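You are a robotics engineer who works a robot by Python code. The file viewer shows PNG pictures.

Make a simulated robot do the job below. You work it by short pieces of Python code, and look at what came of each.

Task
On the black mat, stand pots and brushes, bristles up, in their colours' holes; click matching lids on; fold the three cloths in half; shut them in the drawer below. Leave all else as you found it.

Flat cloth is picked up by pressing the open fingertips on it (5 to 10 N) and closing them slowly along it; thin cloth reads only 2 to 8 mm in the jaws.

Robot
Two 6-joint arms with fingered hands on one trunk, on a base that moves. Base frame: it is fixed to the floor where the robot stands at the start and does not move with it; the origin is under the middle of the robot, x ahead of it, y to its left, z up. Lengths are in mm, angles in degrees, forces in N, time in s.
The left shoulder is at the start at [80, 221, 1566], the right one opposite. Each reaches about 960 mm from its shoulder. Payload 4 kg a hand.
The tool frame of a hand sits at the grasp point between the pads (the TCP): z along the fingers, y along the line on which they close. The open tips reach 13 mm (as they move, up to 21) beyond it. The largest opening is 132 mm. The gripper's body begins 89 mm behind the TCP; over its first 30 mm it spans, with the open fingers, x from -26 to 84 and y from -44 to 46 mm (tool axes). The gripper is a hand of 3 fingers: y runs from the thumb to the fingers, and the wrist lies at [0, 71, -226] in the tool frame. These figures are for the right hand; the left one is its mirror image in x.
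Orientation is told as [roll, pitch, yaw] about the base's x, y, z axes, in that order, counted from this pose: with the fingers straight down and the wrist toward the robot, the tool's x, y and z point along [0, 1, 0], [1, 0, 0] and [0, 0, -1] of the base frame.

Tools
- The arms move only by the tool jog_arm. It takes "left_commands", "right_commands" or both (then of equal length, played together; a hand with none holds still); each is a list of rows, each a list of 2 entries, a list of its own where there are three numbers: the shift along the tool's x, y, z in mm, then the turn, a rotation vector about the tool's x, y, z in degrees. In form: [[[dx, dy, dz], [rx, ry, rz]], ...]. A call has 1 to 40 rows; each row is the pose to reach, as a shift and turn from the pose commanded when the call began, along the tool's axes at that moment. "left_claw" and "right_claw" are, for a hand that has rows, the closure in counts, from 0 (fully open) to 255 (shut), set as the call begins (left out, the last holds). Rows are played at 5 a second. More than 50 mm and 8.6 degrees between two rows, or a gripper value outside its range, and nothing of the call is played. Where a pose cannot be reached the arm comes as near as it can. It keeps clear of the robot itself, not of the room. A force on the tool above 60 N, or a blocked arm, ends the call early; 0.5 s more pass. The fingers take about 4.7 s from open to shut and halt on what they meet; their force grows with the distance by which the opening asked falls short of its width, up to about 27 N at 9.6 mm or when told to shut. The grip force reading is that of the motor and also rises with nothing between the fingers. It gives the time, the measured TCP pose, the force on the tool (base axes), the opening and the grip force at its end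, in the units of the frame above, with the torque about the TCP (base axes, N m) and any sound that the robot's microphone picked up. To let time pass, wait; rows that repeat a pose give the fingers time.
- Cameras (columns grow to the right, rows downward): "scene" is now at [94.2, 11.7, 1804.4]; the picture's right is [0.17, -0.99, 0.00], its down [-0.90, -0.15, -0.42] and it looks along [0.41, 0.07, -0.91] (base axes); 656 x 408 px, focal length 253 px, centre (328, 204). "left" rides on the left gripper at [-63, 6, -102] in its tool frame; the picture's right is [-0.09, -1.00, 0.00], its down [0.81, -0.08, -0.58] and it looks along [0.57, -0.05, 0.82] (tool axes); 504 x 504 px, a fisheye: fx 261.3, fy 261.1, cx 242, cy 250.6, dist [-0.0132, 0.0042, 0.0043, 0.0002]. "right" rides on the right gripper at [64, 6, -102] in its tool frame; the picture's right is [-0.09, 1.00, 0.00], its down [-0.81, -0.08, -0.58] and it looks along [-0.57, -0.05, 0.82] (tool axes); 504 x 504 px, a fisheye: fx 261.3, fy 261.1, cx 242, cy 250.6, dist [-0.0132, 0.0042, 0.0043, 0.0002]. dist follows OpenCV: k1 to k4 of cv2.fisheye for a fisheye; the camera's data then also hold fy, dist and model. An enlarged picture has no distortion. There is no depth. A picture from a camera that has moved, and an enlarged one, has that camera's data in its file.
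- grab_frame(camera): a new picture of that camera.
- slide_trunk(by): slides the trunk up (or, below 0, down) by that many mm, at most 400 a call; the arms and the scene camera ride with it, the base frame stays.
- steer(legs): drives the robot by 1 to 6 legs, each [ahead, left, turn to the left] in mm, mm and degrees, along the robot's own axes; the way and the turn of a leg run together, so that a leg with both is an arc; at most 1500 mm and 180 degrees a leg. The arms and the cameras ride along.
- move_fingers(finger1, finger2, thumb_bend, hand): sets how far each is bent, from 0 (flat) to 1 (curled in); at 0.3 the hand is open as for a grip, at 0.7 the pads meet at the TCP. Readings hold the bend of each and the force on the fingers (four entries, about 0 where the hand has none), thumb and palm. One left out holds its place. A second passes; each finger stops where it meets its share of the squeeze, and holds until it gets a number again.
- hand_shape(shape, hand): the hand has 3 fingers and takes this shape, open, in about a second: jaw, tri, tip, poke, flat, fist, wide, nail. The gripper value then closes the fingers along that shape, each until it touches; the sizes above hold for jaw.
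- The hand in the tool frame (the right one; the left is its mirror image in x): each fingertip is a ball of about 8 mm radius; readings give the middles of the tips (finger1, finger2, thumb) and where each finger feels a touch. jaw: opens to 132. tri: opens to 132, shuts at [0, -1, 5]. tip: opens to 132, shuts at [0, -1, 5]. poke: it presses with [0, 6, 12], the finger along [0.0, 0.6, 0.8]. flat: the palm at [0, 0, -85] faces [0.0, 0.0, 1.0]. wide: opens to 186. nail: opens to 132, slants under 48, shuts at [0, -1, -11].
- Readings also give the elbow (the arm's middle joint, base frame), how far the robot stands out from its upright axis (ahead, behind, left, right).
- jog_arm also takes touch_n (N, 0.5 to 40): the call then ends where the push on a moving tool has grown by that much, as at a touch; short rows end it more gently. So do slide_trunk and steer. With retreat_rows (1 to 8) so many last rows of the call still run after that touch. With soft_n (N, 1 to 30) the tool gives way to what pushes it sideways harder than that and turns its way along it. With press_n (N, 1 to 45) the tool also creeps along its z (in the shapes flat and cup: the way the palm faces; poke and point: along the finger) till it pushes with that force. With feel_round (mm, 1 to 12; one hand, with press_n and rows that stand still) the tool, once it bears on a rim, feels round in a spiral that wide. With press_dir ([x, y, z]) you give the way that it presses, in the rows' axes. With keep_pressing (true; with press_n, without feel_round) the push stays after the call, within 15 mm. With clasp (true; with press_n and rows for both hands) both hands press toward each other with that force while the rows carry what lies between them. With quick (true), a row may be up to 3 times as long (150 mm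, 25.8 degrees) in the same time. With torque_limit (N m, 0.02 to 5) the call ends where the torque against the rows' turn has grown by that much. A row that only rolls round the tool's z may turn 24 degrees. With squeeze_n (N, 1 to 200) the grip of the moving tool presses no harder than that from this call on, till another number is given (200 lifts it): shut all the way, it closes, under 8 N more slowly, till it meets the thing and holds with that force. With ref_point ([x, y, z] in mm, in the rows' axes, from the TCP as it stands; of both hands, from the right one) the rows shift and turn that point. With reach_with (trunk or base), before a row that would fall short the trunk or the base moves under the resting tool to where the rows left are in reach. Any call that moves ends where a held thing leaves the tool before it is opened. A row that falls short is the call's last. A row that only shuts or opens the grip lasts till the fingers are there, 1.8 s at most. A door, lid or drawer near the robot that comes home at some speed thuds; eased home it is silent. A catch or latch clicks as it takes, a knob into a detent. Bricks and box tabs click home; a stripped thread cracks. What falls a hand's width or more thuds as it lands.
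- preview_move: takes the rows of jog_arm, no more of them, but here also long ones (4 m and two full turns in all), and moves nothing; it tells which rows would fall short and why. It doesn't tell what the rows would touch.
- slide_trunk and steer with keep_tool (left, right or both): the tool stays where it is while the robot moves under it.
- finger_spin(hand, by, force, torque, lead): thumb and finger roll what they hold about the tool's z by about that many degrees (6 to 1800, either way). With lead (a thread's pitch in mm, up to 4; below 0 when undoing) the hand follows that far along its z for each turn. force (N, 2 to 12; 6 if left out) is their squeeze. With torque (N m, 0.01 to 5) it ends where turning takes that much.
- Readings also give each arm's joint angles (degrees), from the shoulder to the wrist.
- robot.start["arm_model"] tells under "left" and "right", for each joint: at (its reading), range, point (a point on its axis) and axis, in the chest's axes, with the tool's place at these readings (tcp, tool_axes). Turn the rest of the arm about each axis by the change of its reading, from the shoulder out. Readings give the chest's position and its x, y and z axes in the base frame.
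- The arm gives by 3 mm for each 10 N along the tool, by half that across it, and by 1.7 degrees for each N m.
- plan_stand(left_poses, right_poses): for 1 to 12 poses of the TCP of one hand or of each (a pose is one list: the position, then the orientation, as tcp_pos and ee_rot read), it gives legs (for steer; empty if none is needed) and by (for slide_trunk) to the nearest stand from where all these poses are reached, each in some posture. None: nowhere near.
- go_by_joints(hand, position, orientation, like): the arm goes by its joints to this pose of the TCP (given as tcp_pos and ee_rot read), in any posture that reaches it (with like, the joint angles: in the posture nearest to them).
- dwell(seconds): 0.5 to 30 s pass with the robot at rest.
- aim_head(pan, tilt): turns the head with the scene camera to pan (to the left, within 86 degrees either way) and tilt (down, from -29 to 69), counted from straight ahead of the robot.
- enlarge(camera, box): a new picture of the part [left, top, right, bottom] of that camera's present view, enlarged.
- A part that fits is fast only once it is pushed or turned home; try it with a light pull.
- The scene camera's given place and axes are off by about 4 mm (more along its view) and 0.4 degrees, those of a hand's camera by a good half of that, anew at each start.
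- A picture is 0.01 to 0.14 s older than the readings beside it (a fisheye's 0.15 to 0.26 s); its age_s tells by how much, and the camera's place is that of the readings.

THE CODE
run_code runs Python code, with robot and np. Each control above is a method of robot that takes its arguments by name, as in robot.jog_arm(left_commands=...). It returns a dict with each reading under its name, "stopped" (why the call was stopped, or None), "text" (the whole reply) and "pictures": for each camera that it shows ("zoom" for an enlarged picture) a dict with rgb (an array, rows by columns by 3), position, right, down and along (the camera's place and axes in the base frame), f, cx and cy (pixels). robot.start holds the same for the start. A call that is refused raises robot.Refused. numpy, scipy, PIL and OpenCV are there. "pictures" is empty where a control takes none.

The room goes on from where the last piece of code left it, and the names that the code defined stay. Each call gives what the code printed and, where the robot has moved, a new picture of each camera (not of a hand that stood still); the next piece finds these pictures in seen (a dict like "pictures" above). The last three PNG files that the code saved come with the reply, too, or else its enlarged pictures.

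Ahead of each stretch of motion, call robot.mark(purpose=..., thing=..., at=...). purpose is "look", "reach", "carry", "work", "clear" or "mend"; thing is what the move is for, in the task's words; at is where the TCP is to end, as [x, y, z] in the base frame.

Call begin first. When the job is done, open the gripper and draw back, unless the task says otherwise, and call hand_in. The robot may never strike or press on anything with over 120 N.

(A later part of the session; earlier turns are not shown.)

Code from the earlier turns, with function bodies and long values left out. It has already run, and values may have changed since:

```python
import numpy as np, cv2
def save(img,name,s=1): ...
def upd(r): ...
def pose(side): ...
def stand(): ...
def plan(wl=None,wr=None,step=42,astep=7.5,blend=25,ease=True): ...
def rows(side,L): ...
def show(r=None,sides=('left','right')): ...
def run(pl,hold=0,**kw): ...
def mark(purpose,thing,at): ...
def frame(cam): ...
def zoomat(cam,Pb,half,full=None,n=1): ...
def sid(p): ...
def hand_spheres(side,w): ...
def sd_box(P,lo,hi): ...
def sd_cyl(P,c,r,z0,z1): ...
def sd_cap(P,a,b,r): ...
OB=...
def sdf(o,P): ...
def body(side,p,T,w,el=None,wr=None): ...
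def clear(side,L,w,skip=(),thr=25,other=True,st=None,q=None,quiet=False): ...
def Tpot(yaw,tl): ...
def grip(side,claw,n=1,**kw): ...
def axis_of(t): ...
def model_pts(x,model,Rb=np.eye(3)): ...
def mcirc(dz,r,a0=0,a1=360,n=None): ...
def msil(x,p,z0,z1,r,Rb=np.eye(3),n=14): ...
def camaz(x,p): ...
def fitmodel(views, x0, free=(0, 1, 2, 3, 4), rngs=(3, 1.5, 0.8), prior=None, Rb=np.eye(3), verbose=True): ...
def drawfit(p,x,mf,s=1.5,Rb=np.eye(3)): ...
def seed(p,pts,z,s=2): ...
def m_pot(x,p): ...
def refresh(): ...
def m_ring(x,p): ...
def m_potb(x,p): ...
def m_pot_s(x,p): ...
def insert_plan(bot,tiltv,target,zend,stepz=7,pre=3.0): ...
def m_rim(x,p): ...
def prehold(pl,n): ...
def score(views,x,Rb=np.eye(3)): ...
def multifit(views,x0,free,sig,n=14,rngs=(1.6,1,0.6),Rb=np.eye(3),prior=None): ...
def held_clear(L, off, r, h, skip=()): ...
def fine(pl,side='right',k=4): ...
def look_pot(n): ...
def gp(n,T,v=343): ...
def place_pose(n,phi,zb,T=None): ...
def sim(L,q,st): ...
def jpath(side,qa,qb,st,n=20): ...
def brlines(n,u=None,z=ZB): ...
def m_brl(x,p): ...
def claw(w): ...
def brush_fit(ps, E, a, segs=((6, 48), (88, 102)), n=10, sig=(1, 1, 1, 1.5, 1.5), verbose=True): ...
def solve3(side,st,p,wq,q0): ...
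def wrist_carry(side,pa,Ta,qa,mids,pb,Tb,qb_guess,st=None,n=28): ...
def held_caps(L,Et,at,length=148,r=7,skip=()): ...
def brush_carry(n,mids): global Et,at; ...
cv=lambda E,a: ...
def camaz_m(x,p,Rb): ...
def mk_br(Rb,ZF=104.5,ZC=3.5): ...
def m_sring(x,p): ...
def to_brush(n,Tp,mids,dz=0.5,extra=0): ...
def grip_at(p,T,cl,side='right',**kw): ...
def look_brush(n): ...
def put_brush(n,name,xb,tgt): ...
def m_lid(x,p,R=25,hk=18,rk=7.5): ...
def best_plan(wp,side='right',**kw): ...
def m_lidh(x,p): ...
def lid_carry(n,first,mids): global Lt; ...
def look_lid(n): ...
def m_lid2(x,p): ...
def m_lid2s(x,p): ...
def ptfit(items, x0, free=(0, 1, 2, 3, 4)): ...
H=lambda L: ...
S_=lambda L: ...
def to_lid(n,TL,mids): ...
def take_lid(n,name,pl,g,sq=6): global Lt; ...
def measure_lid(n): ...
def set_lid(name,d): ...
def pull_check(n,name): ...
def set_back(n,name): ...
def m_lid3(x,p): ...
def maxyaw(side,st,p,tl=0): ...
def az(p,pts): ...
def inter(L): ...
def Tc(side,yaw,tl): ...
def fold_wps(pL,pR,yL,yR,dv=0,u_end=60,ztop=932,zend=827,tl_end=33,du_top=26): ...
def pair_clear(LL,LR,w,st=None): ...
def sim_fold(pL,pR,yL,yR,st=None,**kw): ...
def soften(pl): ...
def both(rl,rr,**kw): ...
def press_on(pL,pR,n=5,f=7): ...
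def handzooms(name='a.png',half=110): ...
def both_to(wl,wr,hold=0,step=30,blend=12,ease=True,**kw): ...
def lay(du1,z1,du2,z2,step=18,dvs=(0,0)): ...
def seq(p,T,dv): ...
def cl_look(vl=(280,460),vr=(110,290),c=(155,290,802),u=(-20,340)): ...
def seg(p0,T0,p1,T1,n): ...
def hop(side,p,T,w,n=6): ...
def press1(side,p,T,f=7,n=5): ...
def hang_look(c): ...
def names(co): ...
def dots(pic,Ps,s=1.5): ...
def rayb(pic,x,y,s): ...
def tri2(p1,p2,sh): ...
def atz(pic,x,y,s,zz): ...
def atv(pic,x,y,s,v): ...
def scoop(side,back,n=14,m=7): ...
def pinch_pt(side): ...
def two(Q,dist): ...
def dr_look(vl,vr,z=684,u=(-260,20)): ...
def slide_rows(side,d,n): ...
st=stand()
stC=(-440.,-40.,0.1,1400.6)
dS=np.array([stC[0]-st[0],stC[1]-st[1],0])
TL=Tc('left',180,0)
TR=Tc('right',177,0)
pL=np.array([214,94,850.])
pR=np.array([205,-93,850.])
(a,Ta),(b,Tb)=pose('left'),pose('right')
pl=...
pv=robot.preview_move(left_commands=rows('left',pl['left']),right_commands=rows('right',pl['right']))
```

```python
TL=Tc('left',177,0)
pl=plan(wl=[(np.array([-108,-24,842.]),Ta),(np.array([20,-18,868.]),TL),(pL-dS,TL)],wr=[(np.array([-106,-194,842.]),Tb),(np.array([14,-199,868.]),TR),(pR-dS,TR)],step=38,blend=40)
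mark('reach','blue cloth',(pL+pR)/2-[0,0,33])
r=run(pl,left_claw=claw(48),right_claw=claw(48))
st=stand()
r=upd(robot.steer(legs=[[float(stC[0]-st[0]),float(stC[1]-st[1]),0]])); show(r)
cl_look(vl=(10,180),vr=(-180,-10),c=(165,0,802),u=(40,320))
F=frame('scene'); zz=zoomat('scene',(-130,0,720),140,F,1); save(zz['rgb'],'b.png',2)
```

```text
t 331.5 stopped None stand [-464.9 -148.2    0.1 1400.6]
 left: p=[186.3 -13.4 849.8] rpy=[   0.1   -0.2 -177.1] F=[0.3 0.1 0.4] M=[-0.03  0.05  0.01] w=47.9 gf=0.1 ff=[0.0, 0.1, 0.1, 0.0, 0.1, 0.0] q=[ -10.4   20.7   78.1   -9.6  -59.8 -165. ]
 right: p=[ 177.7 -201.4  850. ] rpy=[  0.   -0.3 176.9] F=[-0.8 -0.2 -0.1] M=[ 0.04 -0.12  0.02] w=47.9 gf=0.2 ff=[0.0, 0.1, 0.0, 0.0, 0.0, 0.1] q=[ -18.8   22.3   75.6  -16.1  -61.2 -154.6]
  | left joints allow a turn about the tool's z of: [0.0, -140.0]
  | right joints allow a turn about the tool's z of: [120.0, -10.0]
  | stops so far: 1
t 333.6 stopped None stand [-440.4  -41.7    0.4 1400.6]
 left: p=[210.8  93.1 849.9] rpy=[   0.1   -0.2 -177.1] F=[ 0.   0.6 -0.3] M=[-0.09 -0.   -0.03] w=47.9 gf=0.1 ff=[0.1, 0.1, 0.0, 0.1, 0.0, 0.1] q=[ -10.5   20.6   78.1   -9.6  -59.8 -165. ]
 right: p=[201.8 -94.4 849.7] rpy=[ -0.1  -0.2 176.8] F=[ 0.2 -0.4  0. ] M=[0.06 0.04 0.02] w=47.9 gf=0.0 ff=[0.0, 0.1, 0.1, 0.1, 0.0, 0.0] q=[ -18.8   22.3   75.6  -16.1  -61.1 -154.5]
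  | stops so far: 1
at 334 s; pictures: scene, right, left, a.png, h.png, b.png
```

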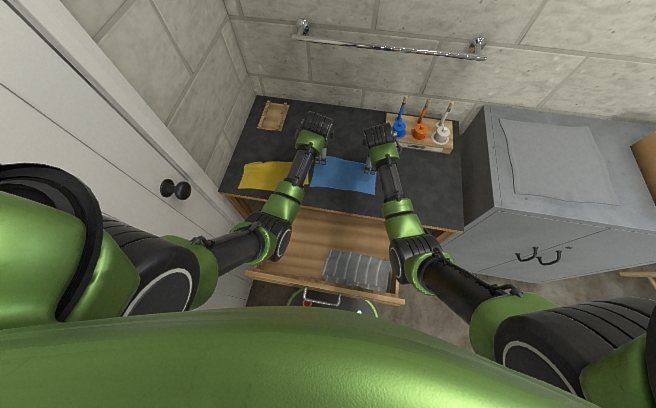

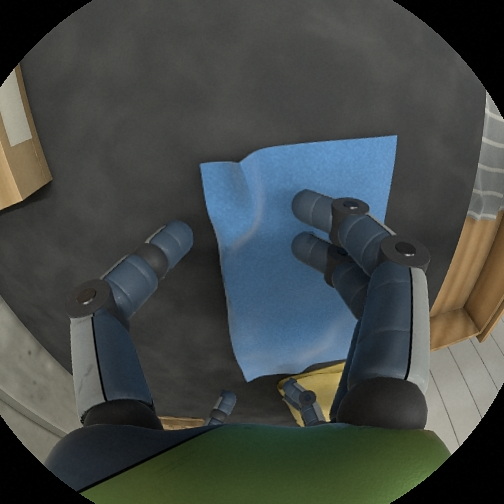

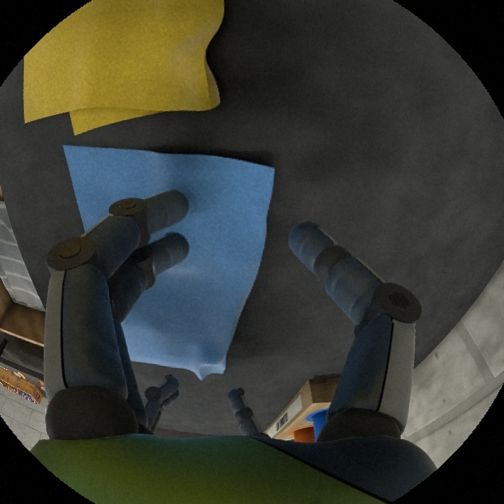

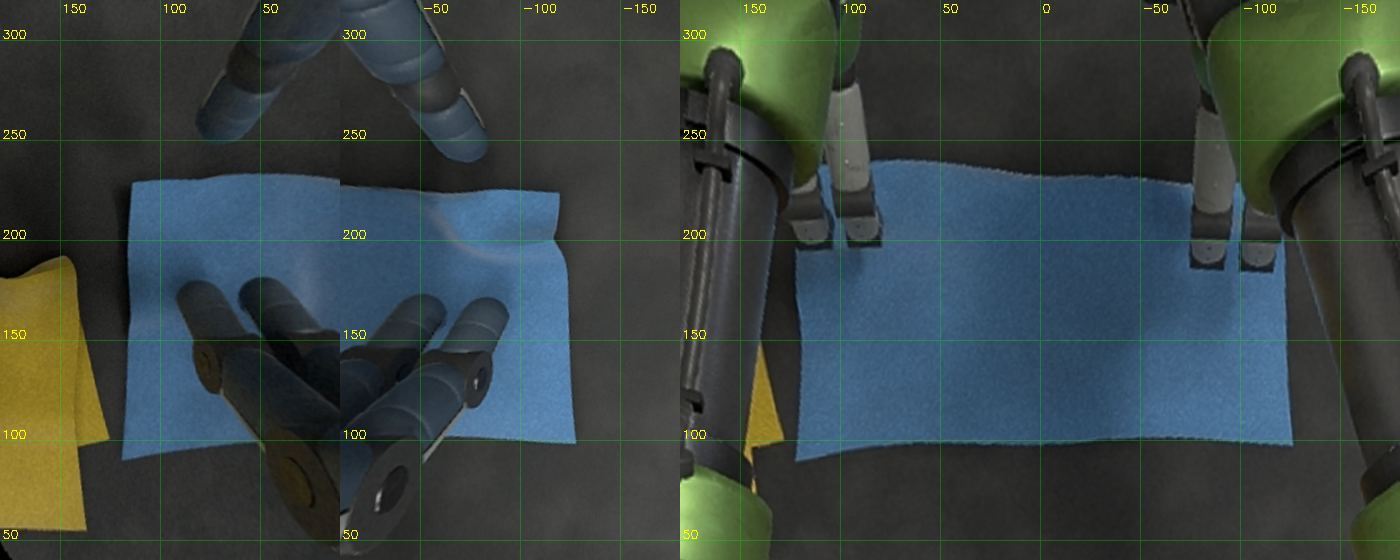

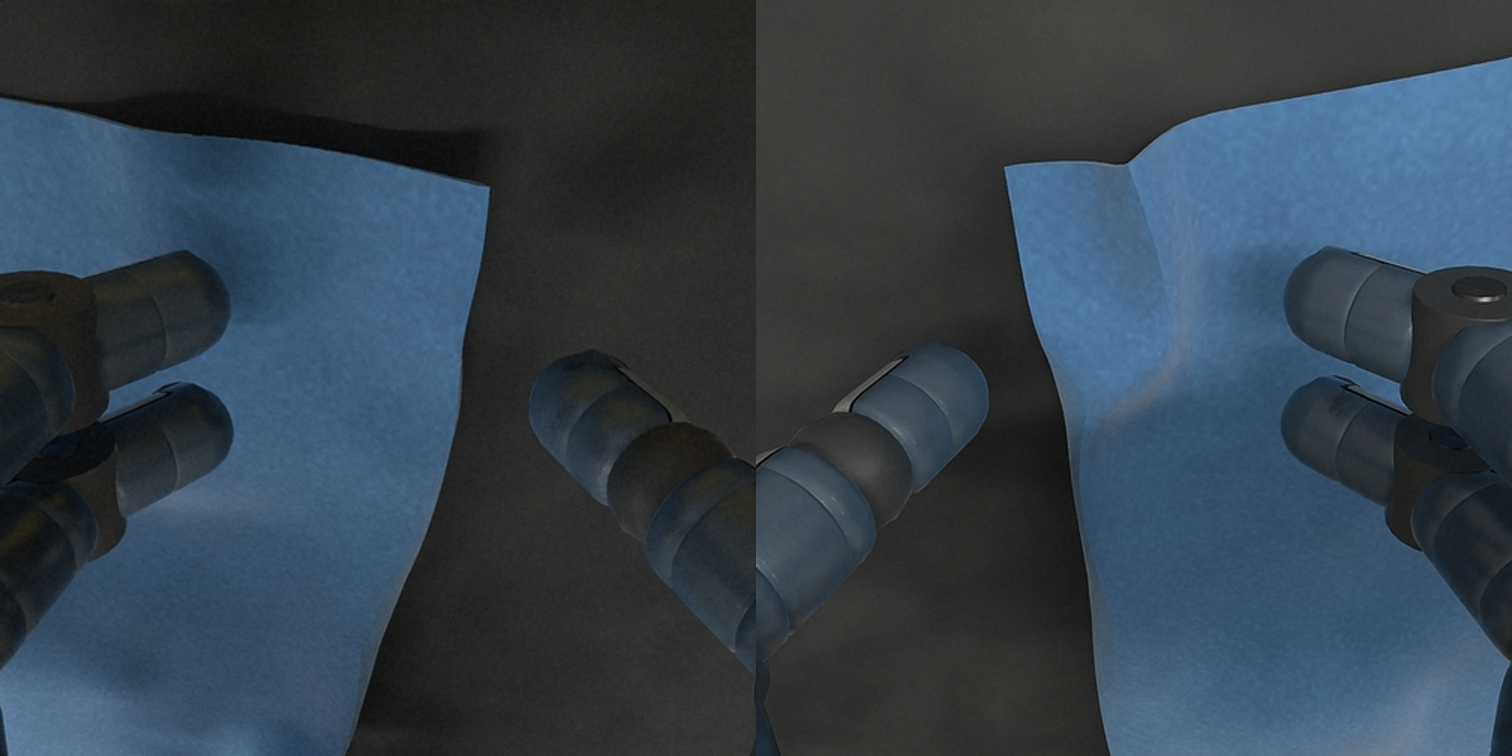

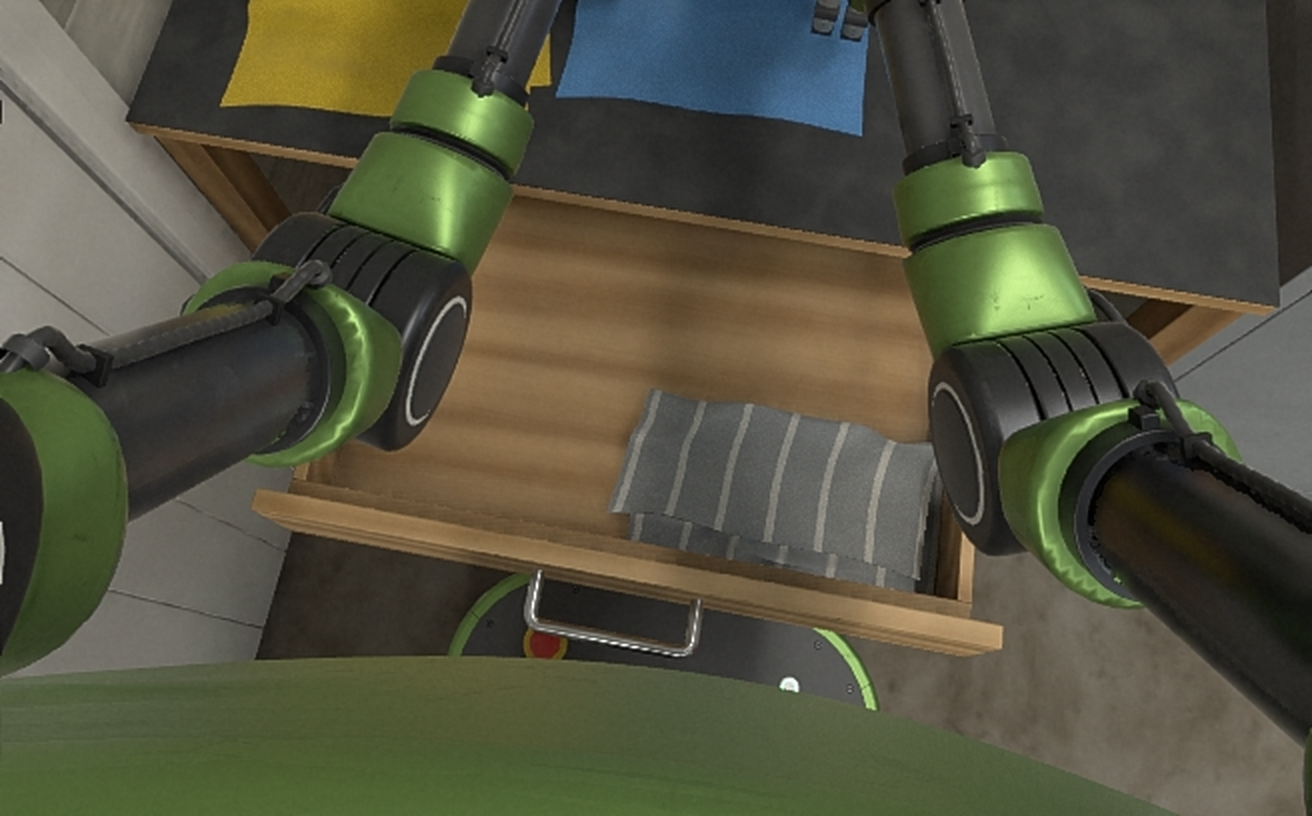

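```python
TL=Tc('left',177,-3.5); TR=Tc('right',177,-2.8)
pL=np.array([209,89,823.]); pR=np.array([204,-92,823.])
pl=soften(plan(wl=[(pL,TL)],wr=[(pR,TR)],step=12))
r=run(pl)
mark('work','blue cloth',np.r_[((pL+pR)/2)[:2]-[12,0],816])
r=press_on(pL,pR,n=7,f=5); print(r['left_fingertips'],r['right_fingertips'])
cl_look(vl=(10,180),vr=(-180,-10),c=(165,0,802),u=(40,320))
```

```text
t 335.4 stopped None stand [-440.   -40.8    0.4 1400.6]
 left: p=[208.8  89.6 822.7] rpy=[  -0.1   -3.5 -177.1] F=[0.5 0.6 0.2] M=[-0.09  0.08  0.  ] w=47.9 gf=0.0 ff=[0.0, 0.0, 0.0, 0.0, 0.0, 0.0] q=[ -10.7   22.6   71.2   -9.3  -58.2 -164.4]
 right: p=[204.2 -91.6 822.8] rpy=[  0.2  -2.9 176.9] F=[-0.  -0.2  0.8] M=[0.04 0.01 0.02] w=47.9 gf=0.1 ff=[0.0, 0.0, 0.0, 0.0, 0.0, 0.1] q=[ -18.6   24.6   68.1  -15.6  -58.5 -153.9]
  | left joints allow a turn about the tool's z of: [0.0, -100.0]
  | right joints allow a turn about the tool's z of: [90.0, -10.0]
  | stops so far: 1
t 337.2 stopped None stand [-441.4  -40.8    0.4 1400.8]
 left: p=[208.3  89.1 815.5] rpy=[   0.    -3.2 -177.1] F=[0.2 1.  4.5] M=[-0.01 -0.01  0.03] w=48.2 gf=0.0 ff=[0.1, 0.1, 0.0, 0.0, 3.6, 0.0] q=[ -10.7   22.6   69.9   -9.5  -56.7 -164.1]
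 right: p=[203.9 -91.5 816.1] rpy=[  0.2  -2.5 176.9] F=[ 0.2 -1.   4.7] M=[ 0.11 -0.12  0.02] w=48.5 gf=0.1 ff=[0.1, 0.1, 0.1, 0.0, 4.2, 0.1] q=[ -18.7   24.6   66.8  -16.1  -57.  -153.3]
  | left_touch: [-, -, [0.2, -35.5, 14.0]]
  | right_touch: [-, -, [-1.5, -36.1, 13.5]]
  | left joints allow a turn about the tool's z of: [0.0, -100.0]
  | right joints allow a turn about the tool's z of: [80.0, -10.0]
  | stops so far: 1
[[-11.7, 32.7, 5.2], [11.8, 31.6, 5.4], [0.7, -32.2, 4.5]] [[11.9, 32.1, 4.6], [-12.1, 31.7, 4.6], [0.4, -33.6, 4.2]]
at 337 s; pictures: scene, right, left, a.png, h.png
```

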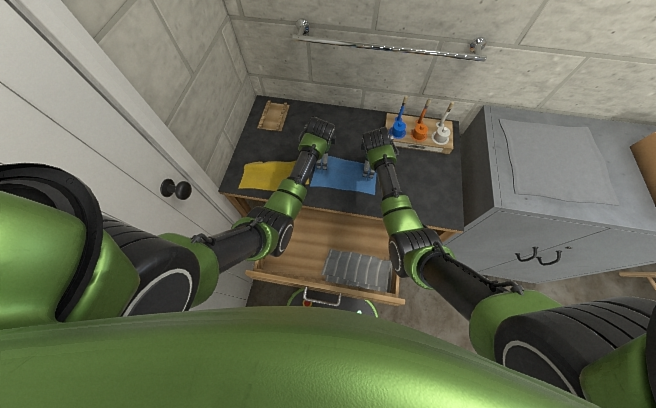

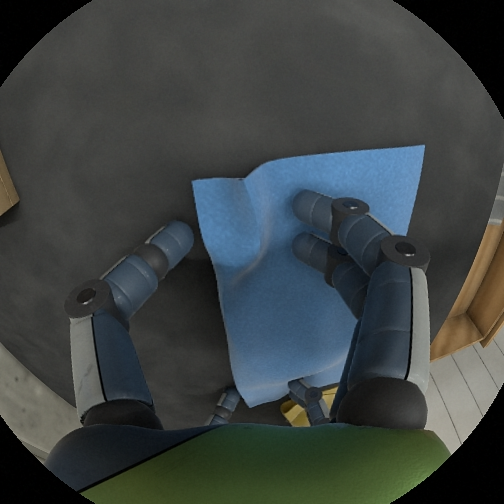

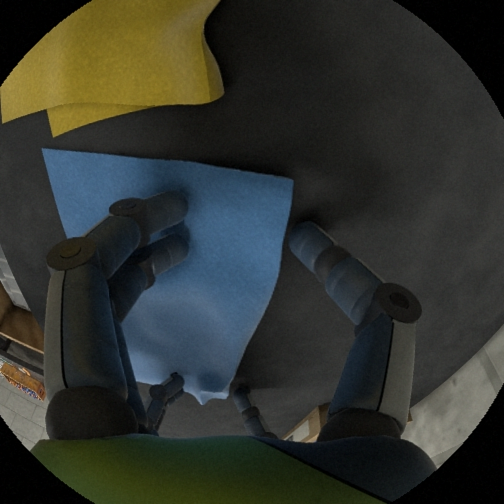

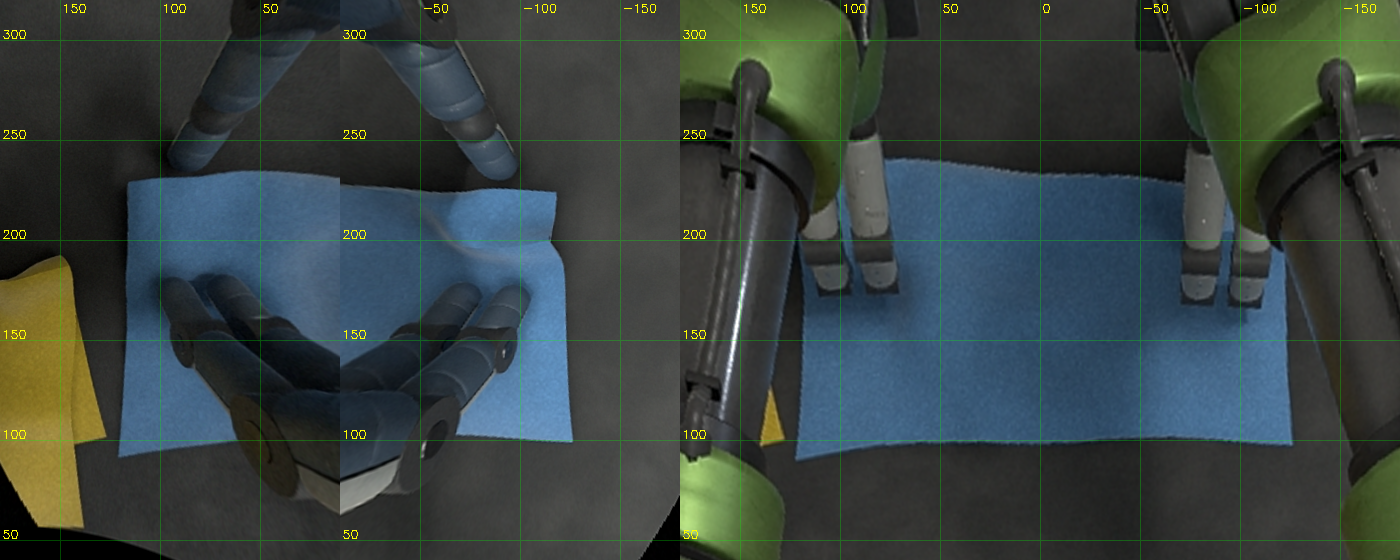

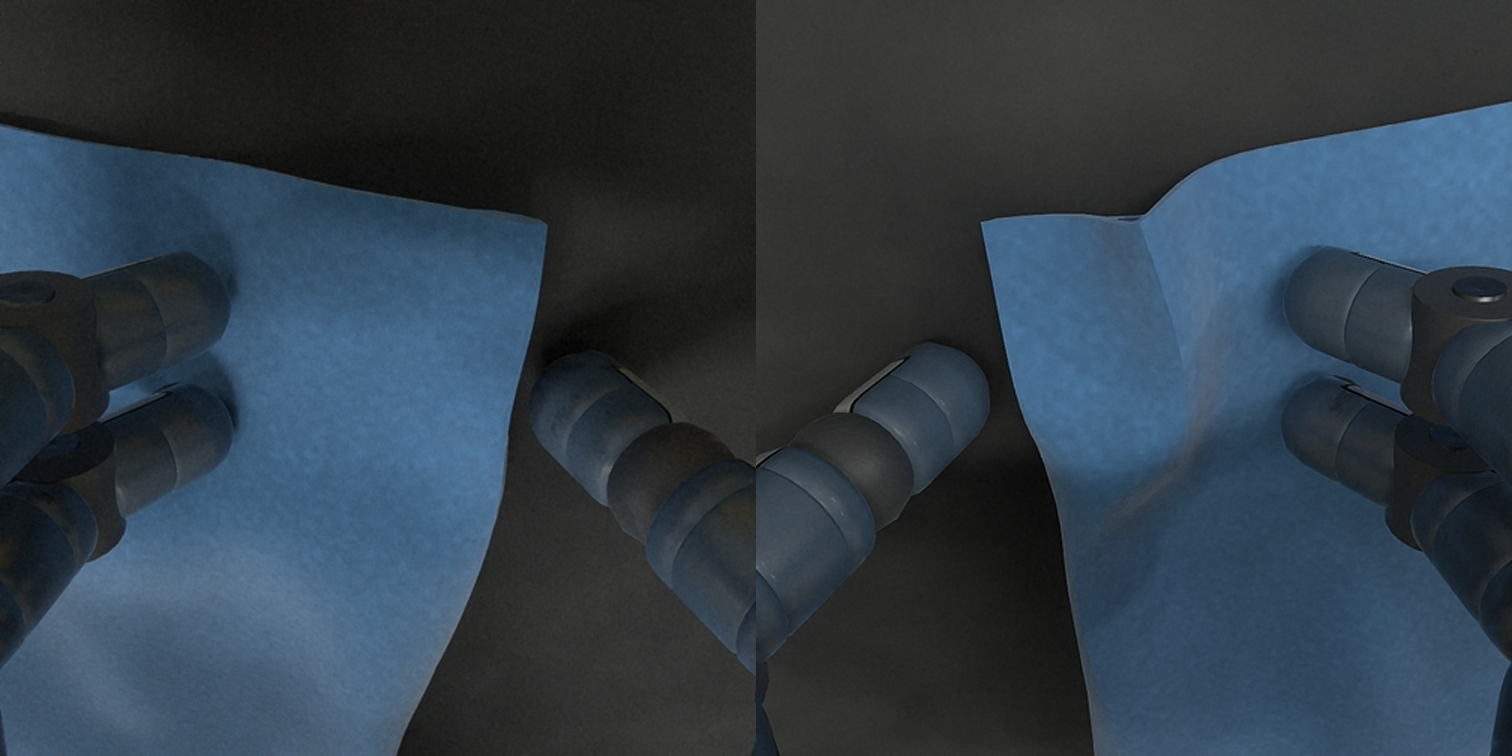

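```python
r=both(scoop('left',9),scoop('right',14),press_n=5,left_claw=255,right_claw=255); print(r['left_fingertips'],r['right_fingertips'])
cl_look(vl=(10,180),vr=(-180,-10),c=(165,0,802),u=(40,320))
```

```text
t 340.3 stopped None stand [-440.7  -40.8    0.4 1400.6]
 left: p=[199.6  88.5 816.3] rpy=[  -0.1   -3.5 -177.2] F=[1.  0.8 3.9] M=[-0.06  0.15 -0.05] w=0.7 gf=27.6 ff=[0.1, 0.0, 0.0, 0.0, 0.0, 0.0] q=[ -11.    21.2   72.3   -9.5  -57.9 -164.1]
 right: p=[190.4 -91.3 816.1] rpy=[  0.2  -2.7 176.8] F=[1.6 0.5 3.6] M=[-0.03 -0.03  0.02] w=0.0 gf=27.1 ff=[0.0, 0.0, 0.0, 0.0, 0.0, 0.0] q=[ -19.2   22.3   70.4  -16.1  -58.5 -153.2]
  | left joints allow a turn about the tool's z of: [0.0, -110.0]
  | right joints allow a turn about the tool's z of: [90.0, -10.0]
  | stops so far: 1
[[-12.5, 7.1, 5.0], [12.0, 10.1, 4.7], [0.4, -6.6, 2.5]] [[11.9, 1.9, 5.2], [-11.8, 4.3, 5.4], [0.3, -12.3, 4.5]]
at 340 s; pictures: scene, right, left, a.png, h.png
```

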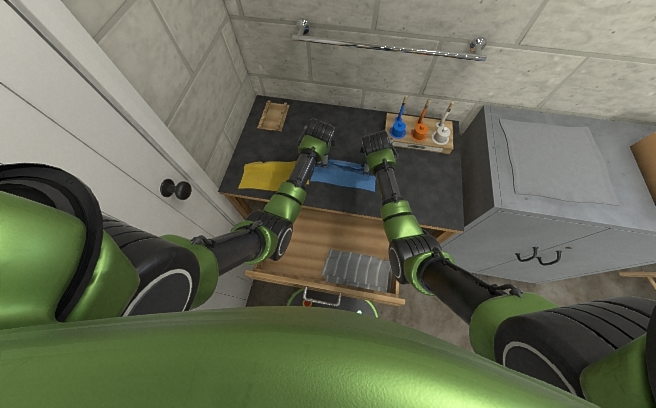

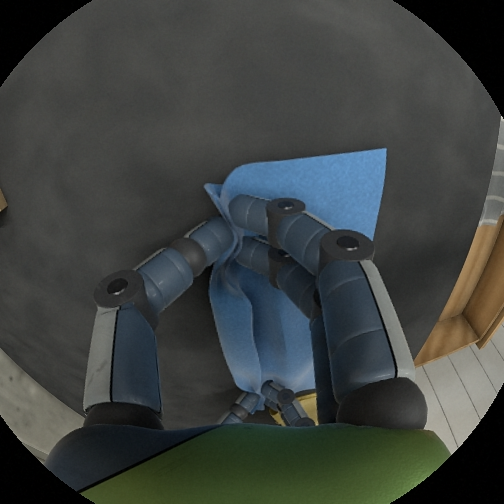

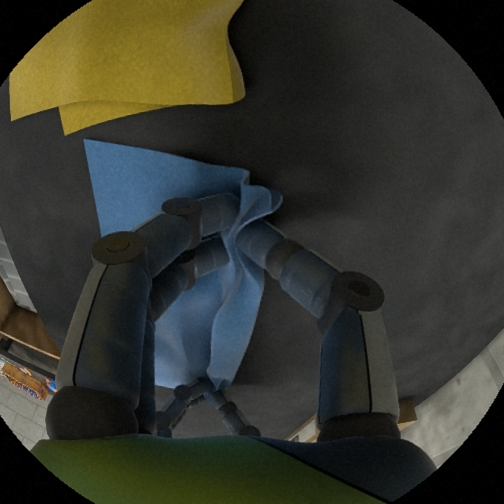

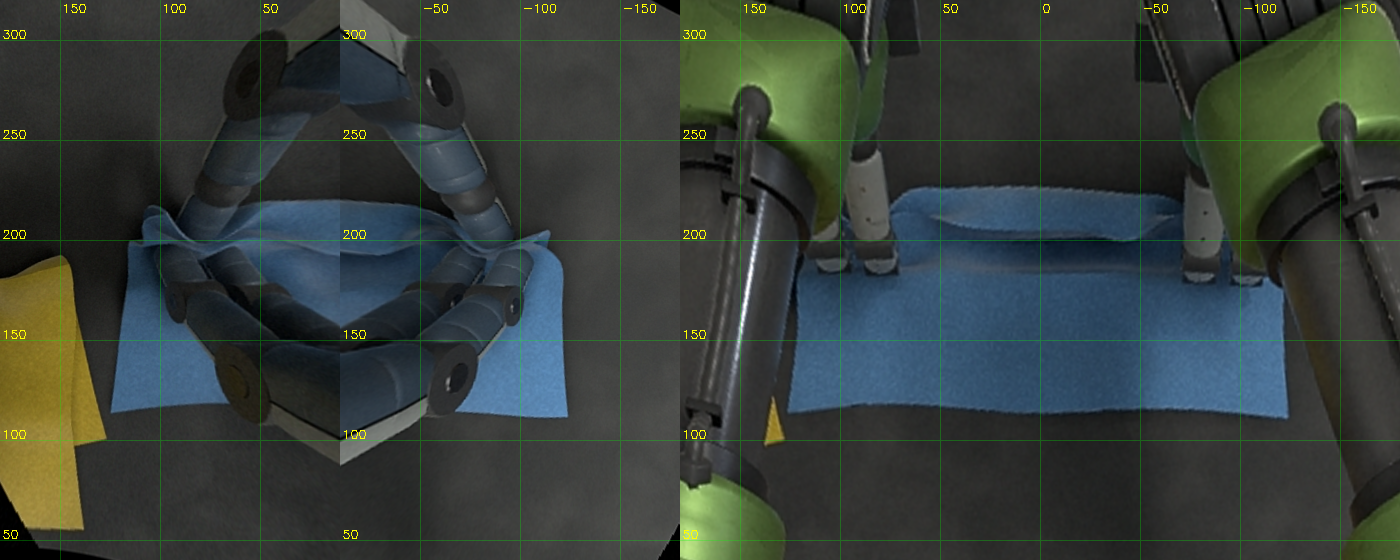

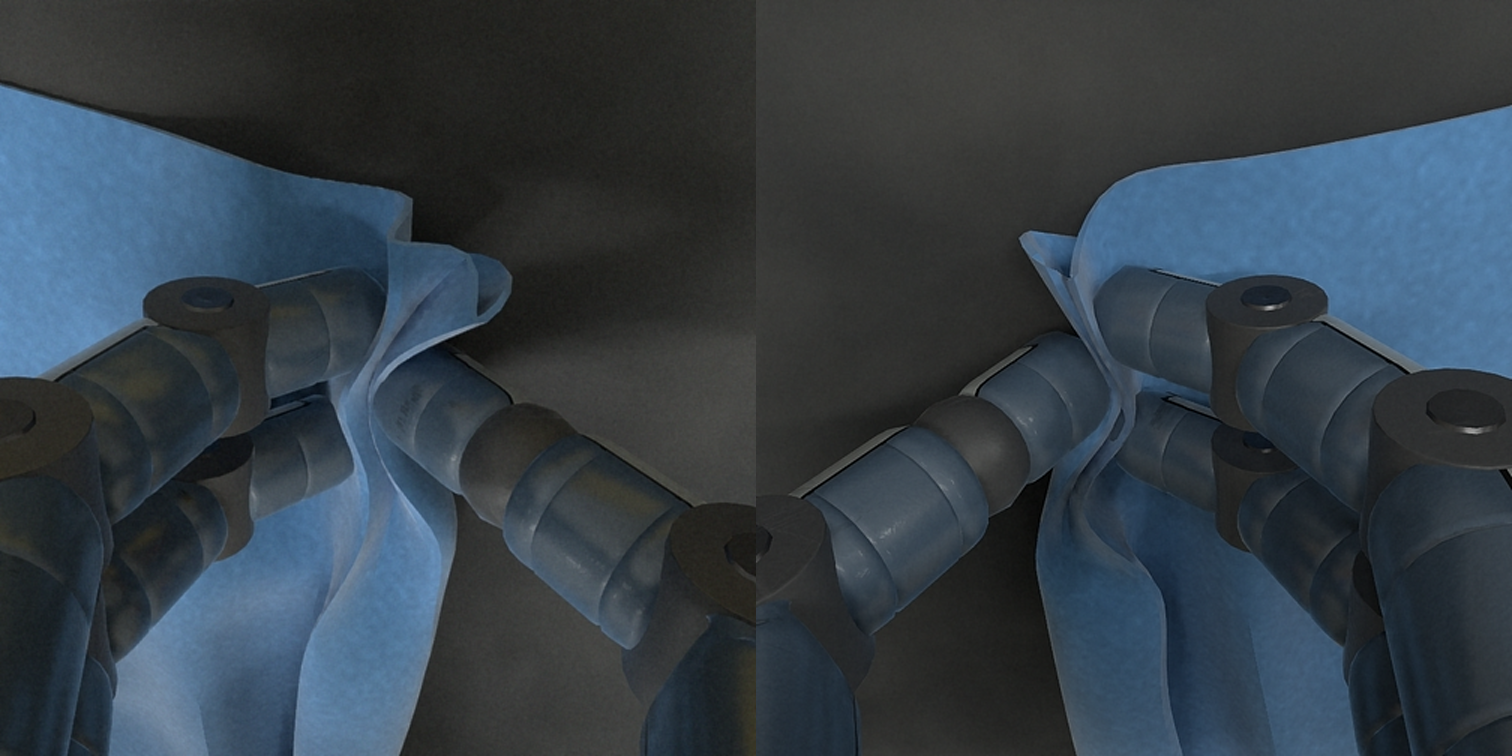

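```python
(a,Ta),(b,Tb)=pose('left'),pose('right')
(ql,yl),(qr,yr)=pinch_pt('left'),pinch_pt('right'); print(ql,qr,np.linalg.norm(ql-qr),yl,yr)
TL=Tc('left',177,0); TR=Tc('right',176,0)
Q1=[(175,-20,895),(135,-108,918)]
wl,wr=two(Q1,179.5)
wl=[(a+[-3,0,24],None)]+wl; wr=[(b+[-2,0,24],None)]+wr
pl1=plan(wl=wl,wr=wr,step=20,blend=25)
pv=robot.preview_move(left_commands=rows('left',pl1['left']),right_commands=rows('right',pl1['right'])); print(pv['text'][:60])
for s in ('left','right'): clear(s,pl1[s],8,skip=('mat',),other=False,thr=40)
if 'every row is in reach' in pv['text']:
    mark('carry','blue cloth',np.array([-84,-108,708.]))
    r=run(pl1,hold=1); print(r['left_fingertips'],r['right_fingertips'])
    hang_look((135,-108,850))
```

```text
[198.3  88.5 812.4] [194.8 -91.6 811.9] 180.0752989406874 1.0 -4.6000000000000005
every row is in reach
left fingertips at the last pose, as n
 left n=11 ikerr=0.0 qmin=[ -25.   16.   73.  -18.  -76. -164.] qmax=[ -11.   21.   95.   -9.  -59. -153.] dq=4 {}
 right n=11 ikerr=0.0 qmin=[ -19.   10.   72.  -16.  -75. -167.] qmax=[  -9.   22.  105.   -9.  -60. -154.] dq=5 {}
t 343.1 stopped None stand [-440.7  -41.4    0.4 1400.6]
 left: p=[135.9 -18.7 916.1] rpy=[  -0.3    0.1 -177. ] F=[ 0.4  0.1 -0.1] M=[-0.15  0.1  -0.04] w=0.7 gf=26.8 ff=[0.0, 0.1, 0.0, 0.0, 0.1, 0.0] q=[ -25.8   16.3   95.5  -18.7  -75.9 -152.9]
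 right: p=[ 130.4 -197.6  916.5] rpy=[ -0.1  -0.4 176.2] F=[ 0.2  0.9 -0.1] M=[0.01 0.03 0.  ] w=0.0 gf=26.8 ff=[0.0, 0.0, 0.0, 0.1, 0.0, 0.0] q=[  -8.9    9.6  104.8   -8.5  -75.6 -167.7]
  | left joints allow a turn about the tool's z of: [10.0, -80.0]
  | right joints allow a turn about the tool's z of: [80.0, 0.0]
  | stops so far: 1
[[-12.5, 7.1, 5.0], [12.4, 7.7, 5.1], [0.1, -6.1, 2.4]] [[11.9, 1.9, 5.2], [-11.9, 2.4, 4.5], [-0.7, -10.2, 3.2]]
at 343 s; pictures: scene, right, left, a.png, h.png
```

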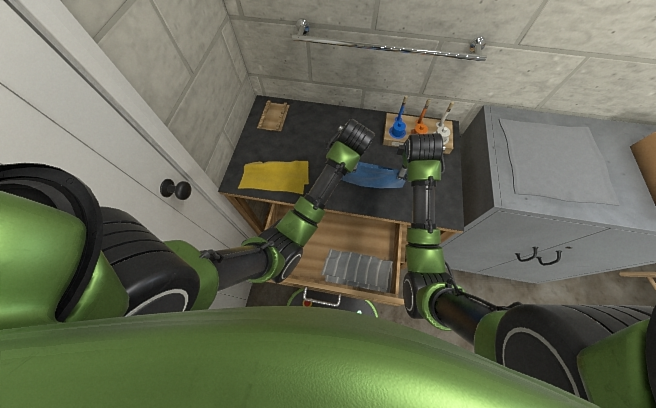

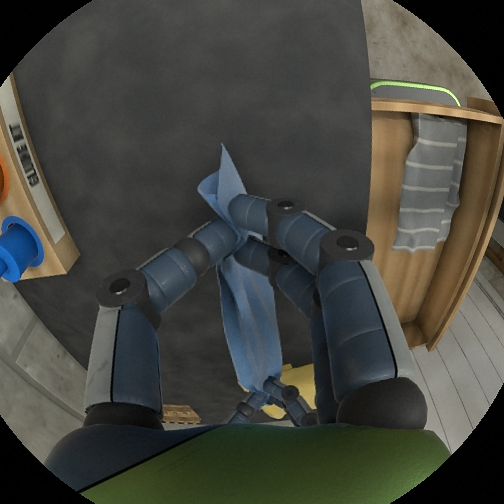

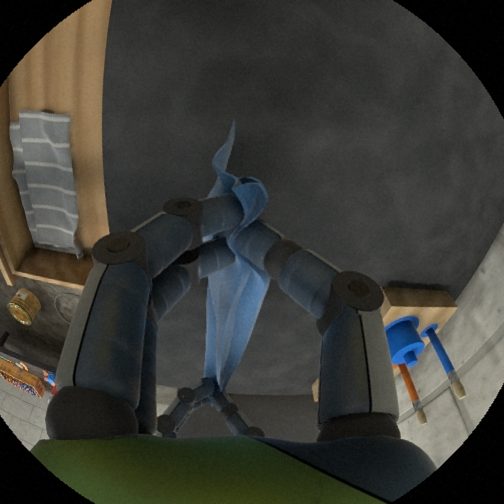

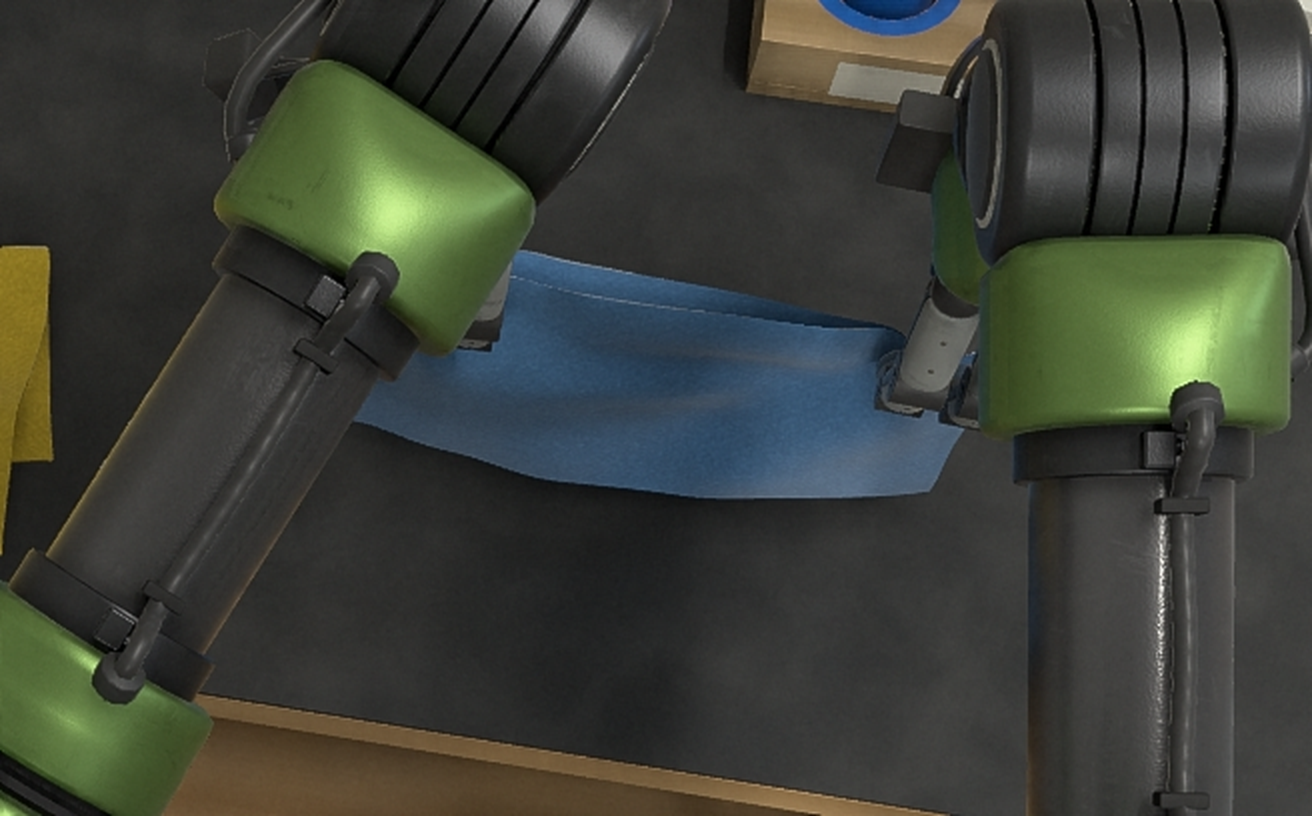

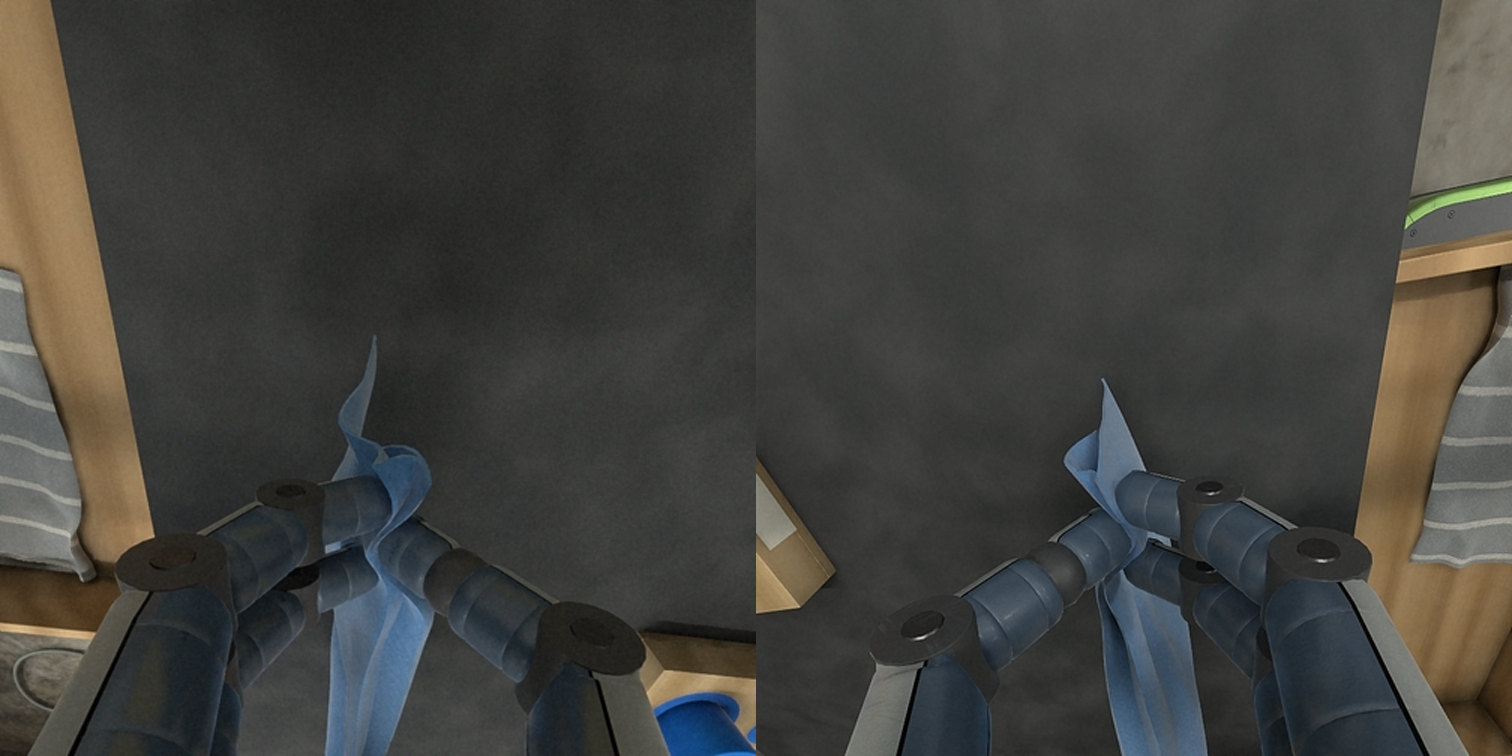

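```python
def gam(im,g=0.6): return (255*(im/255.)**g).astype(np.uint8)
ims=[]
for s,P in (('left',(136,5,875)),('right',(135,-218,875))):
    Fh=frame(s); zz=zoomat(s,P,50,Fh,1); ims.append(gam(cv2.resize(zz['rgb'],None,fx=1.5,fy=1.5,interpolation=cv2.INTER_CUBIC)))
save(np.hstack(ims),'h.png')
ims=[]
for s,P in (('left',(140,-90,870)),('right',(140,-130,870))):
    Fh=frame(s); zz=zoomat(s,P,110,Fh,1); ims.append(gam(cv2.resize(zz['rgb'],None,fx=1.5,fy=1.5,interpolation=cv2.INTER_CUBIC)))
save(np.hstack(ims),'a.png')
```

```text
at 343 s; pictures: h.png, a.png
```

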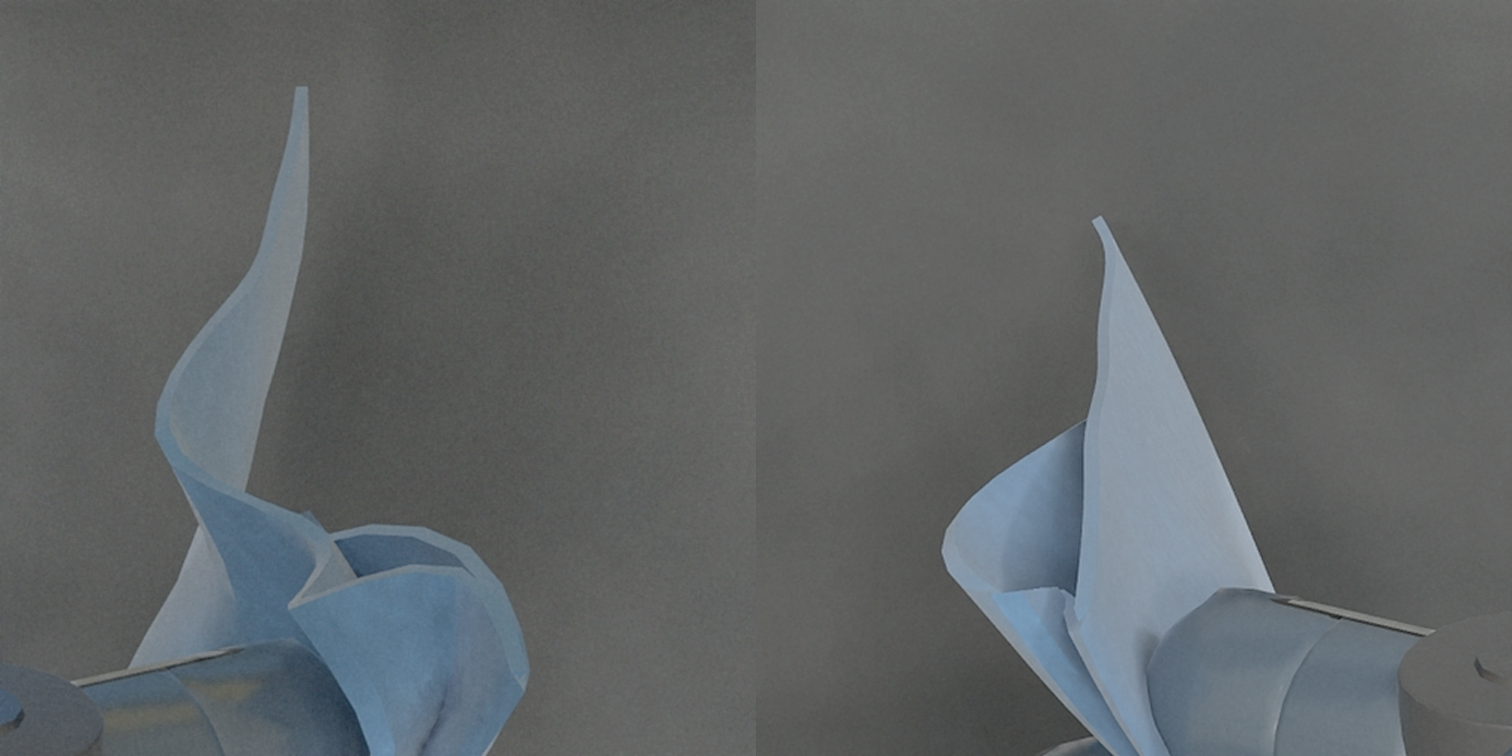

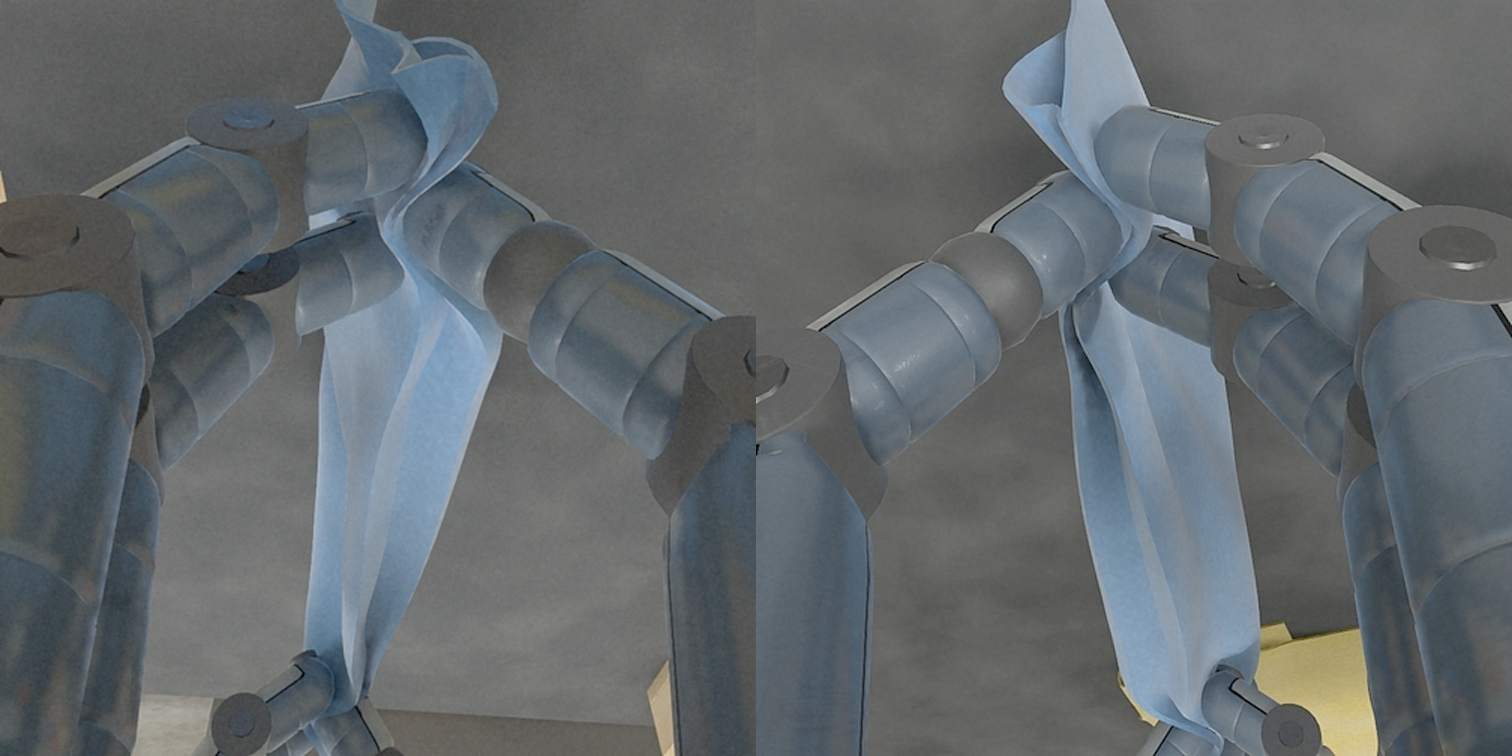

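```python
(ql,yl),(qr,yr)=pinch_pt('left'),pinch_pt('right')
TL=Tc('left',177,4); TR=Tc('right',174,4)
Q2=[(100,-108,884),(50,-108,846),(5,-108,824)]
wl,wr=two(Q2,179)
pl2=plan(wl=wl,wr=wr,step=18,blend=20)
pv=robot.preview_move(left_commands=rows('left',pl2['left']),right_commands=rows('right',pl2['right'])); print(pv['text'][:60])
for s in ('left','right'): clear(s,pl2[s],8,other=False,thr=40)
if 'every row is in reach' in pv['text']:
    r=run(pl2,hold=1)
    cl_look(vl=(-100,70),vr=(-280,-110),c=(50,-108,802),u=(-60,200))
```

```text
every row is in reach
left fingertips at the last pose, as n
 left n=11 ikerr=0.0 qmin=[ -36.   -5.   96.  -28.  -75. -152.] qmax=[ -26.   15.  105.  -19.  -65. -138.] dq=3 {'mat': (10.3, 'tip', 10)}
 right n=11 ikerr=0.0 qmin=[ -14.  -15.  105.  -17.  -74. -167.] qmax=[  -9.    8.  113.   -9.  -58. -156.] dq=3 {'mat': (11.1, 'tip', 10)}
t 345.9 stopped None stand [-442.8  -41.6    0.4 1400.7]
 left: p=[  6.2 -20.3 825.1] rpy=[   0.5    3.9 -177. ] F=[ 1.9 -0.5  3.5] M=[-0.12  0.11 -0.03] w=0.7 gf=27.0 ff=[0.0, 0.1, 0.0, 0.0, 0.0, 0.0] q=[ -35.8   -4.9  104.9  -27.9  -65.4 -137.6]
 right: p=[   1.3 -197.5  824.1] rpy=[ -0.5   4.3 173.9] F=[ 0.3 -0.1  2. ] M=[0.07 0.   0.01] w=0.0 gf=26.9 ff=[0.0, 0.1, 0.1, 0.0, 0.0, 0.0] q=[ -14.2  -14.7  113.7  -16.6  -57.5 -155.5]
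  | left joints allow a turn about the tool's z of: [20.0, -80.0]
  | right joints allow a turn about the tool's z of: [90.0, -10.0]
  | stops so far: 1
at 346 s; pictures: scene, right, left, a.png, h.png
```

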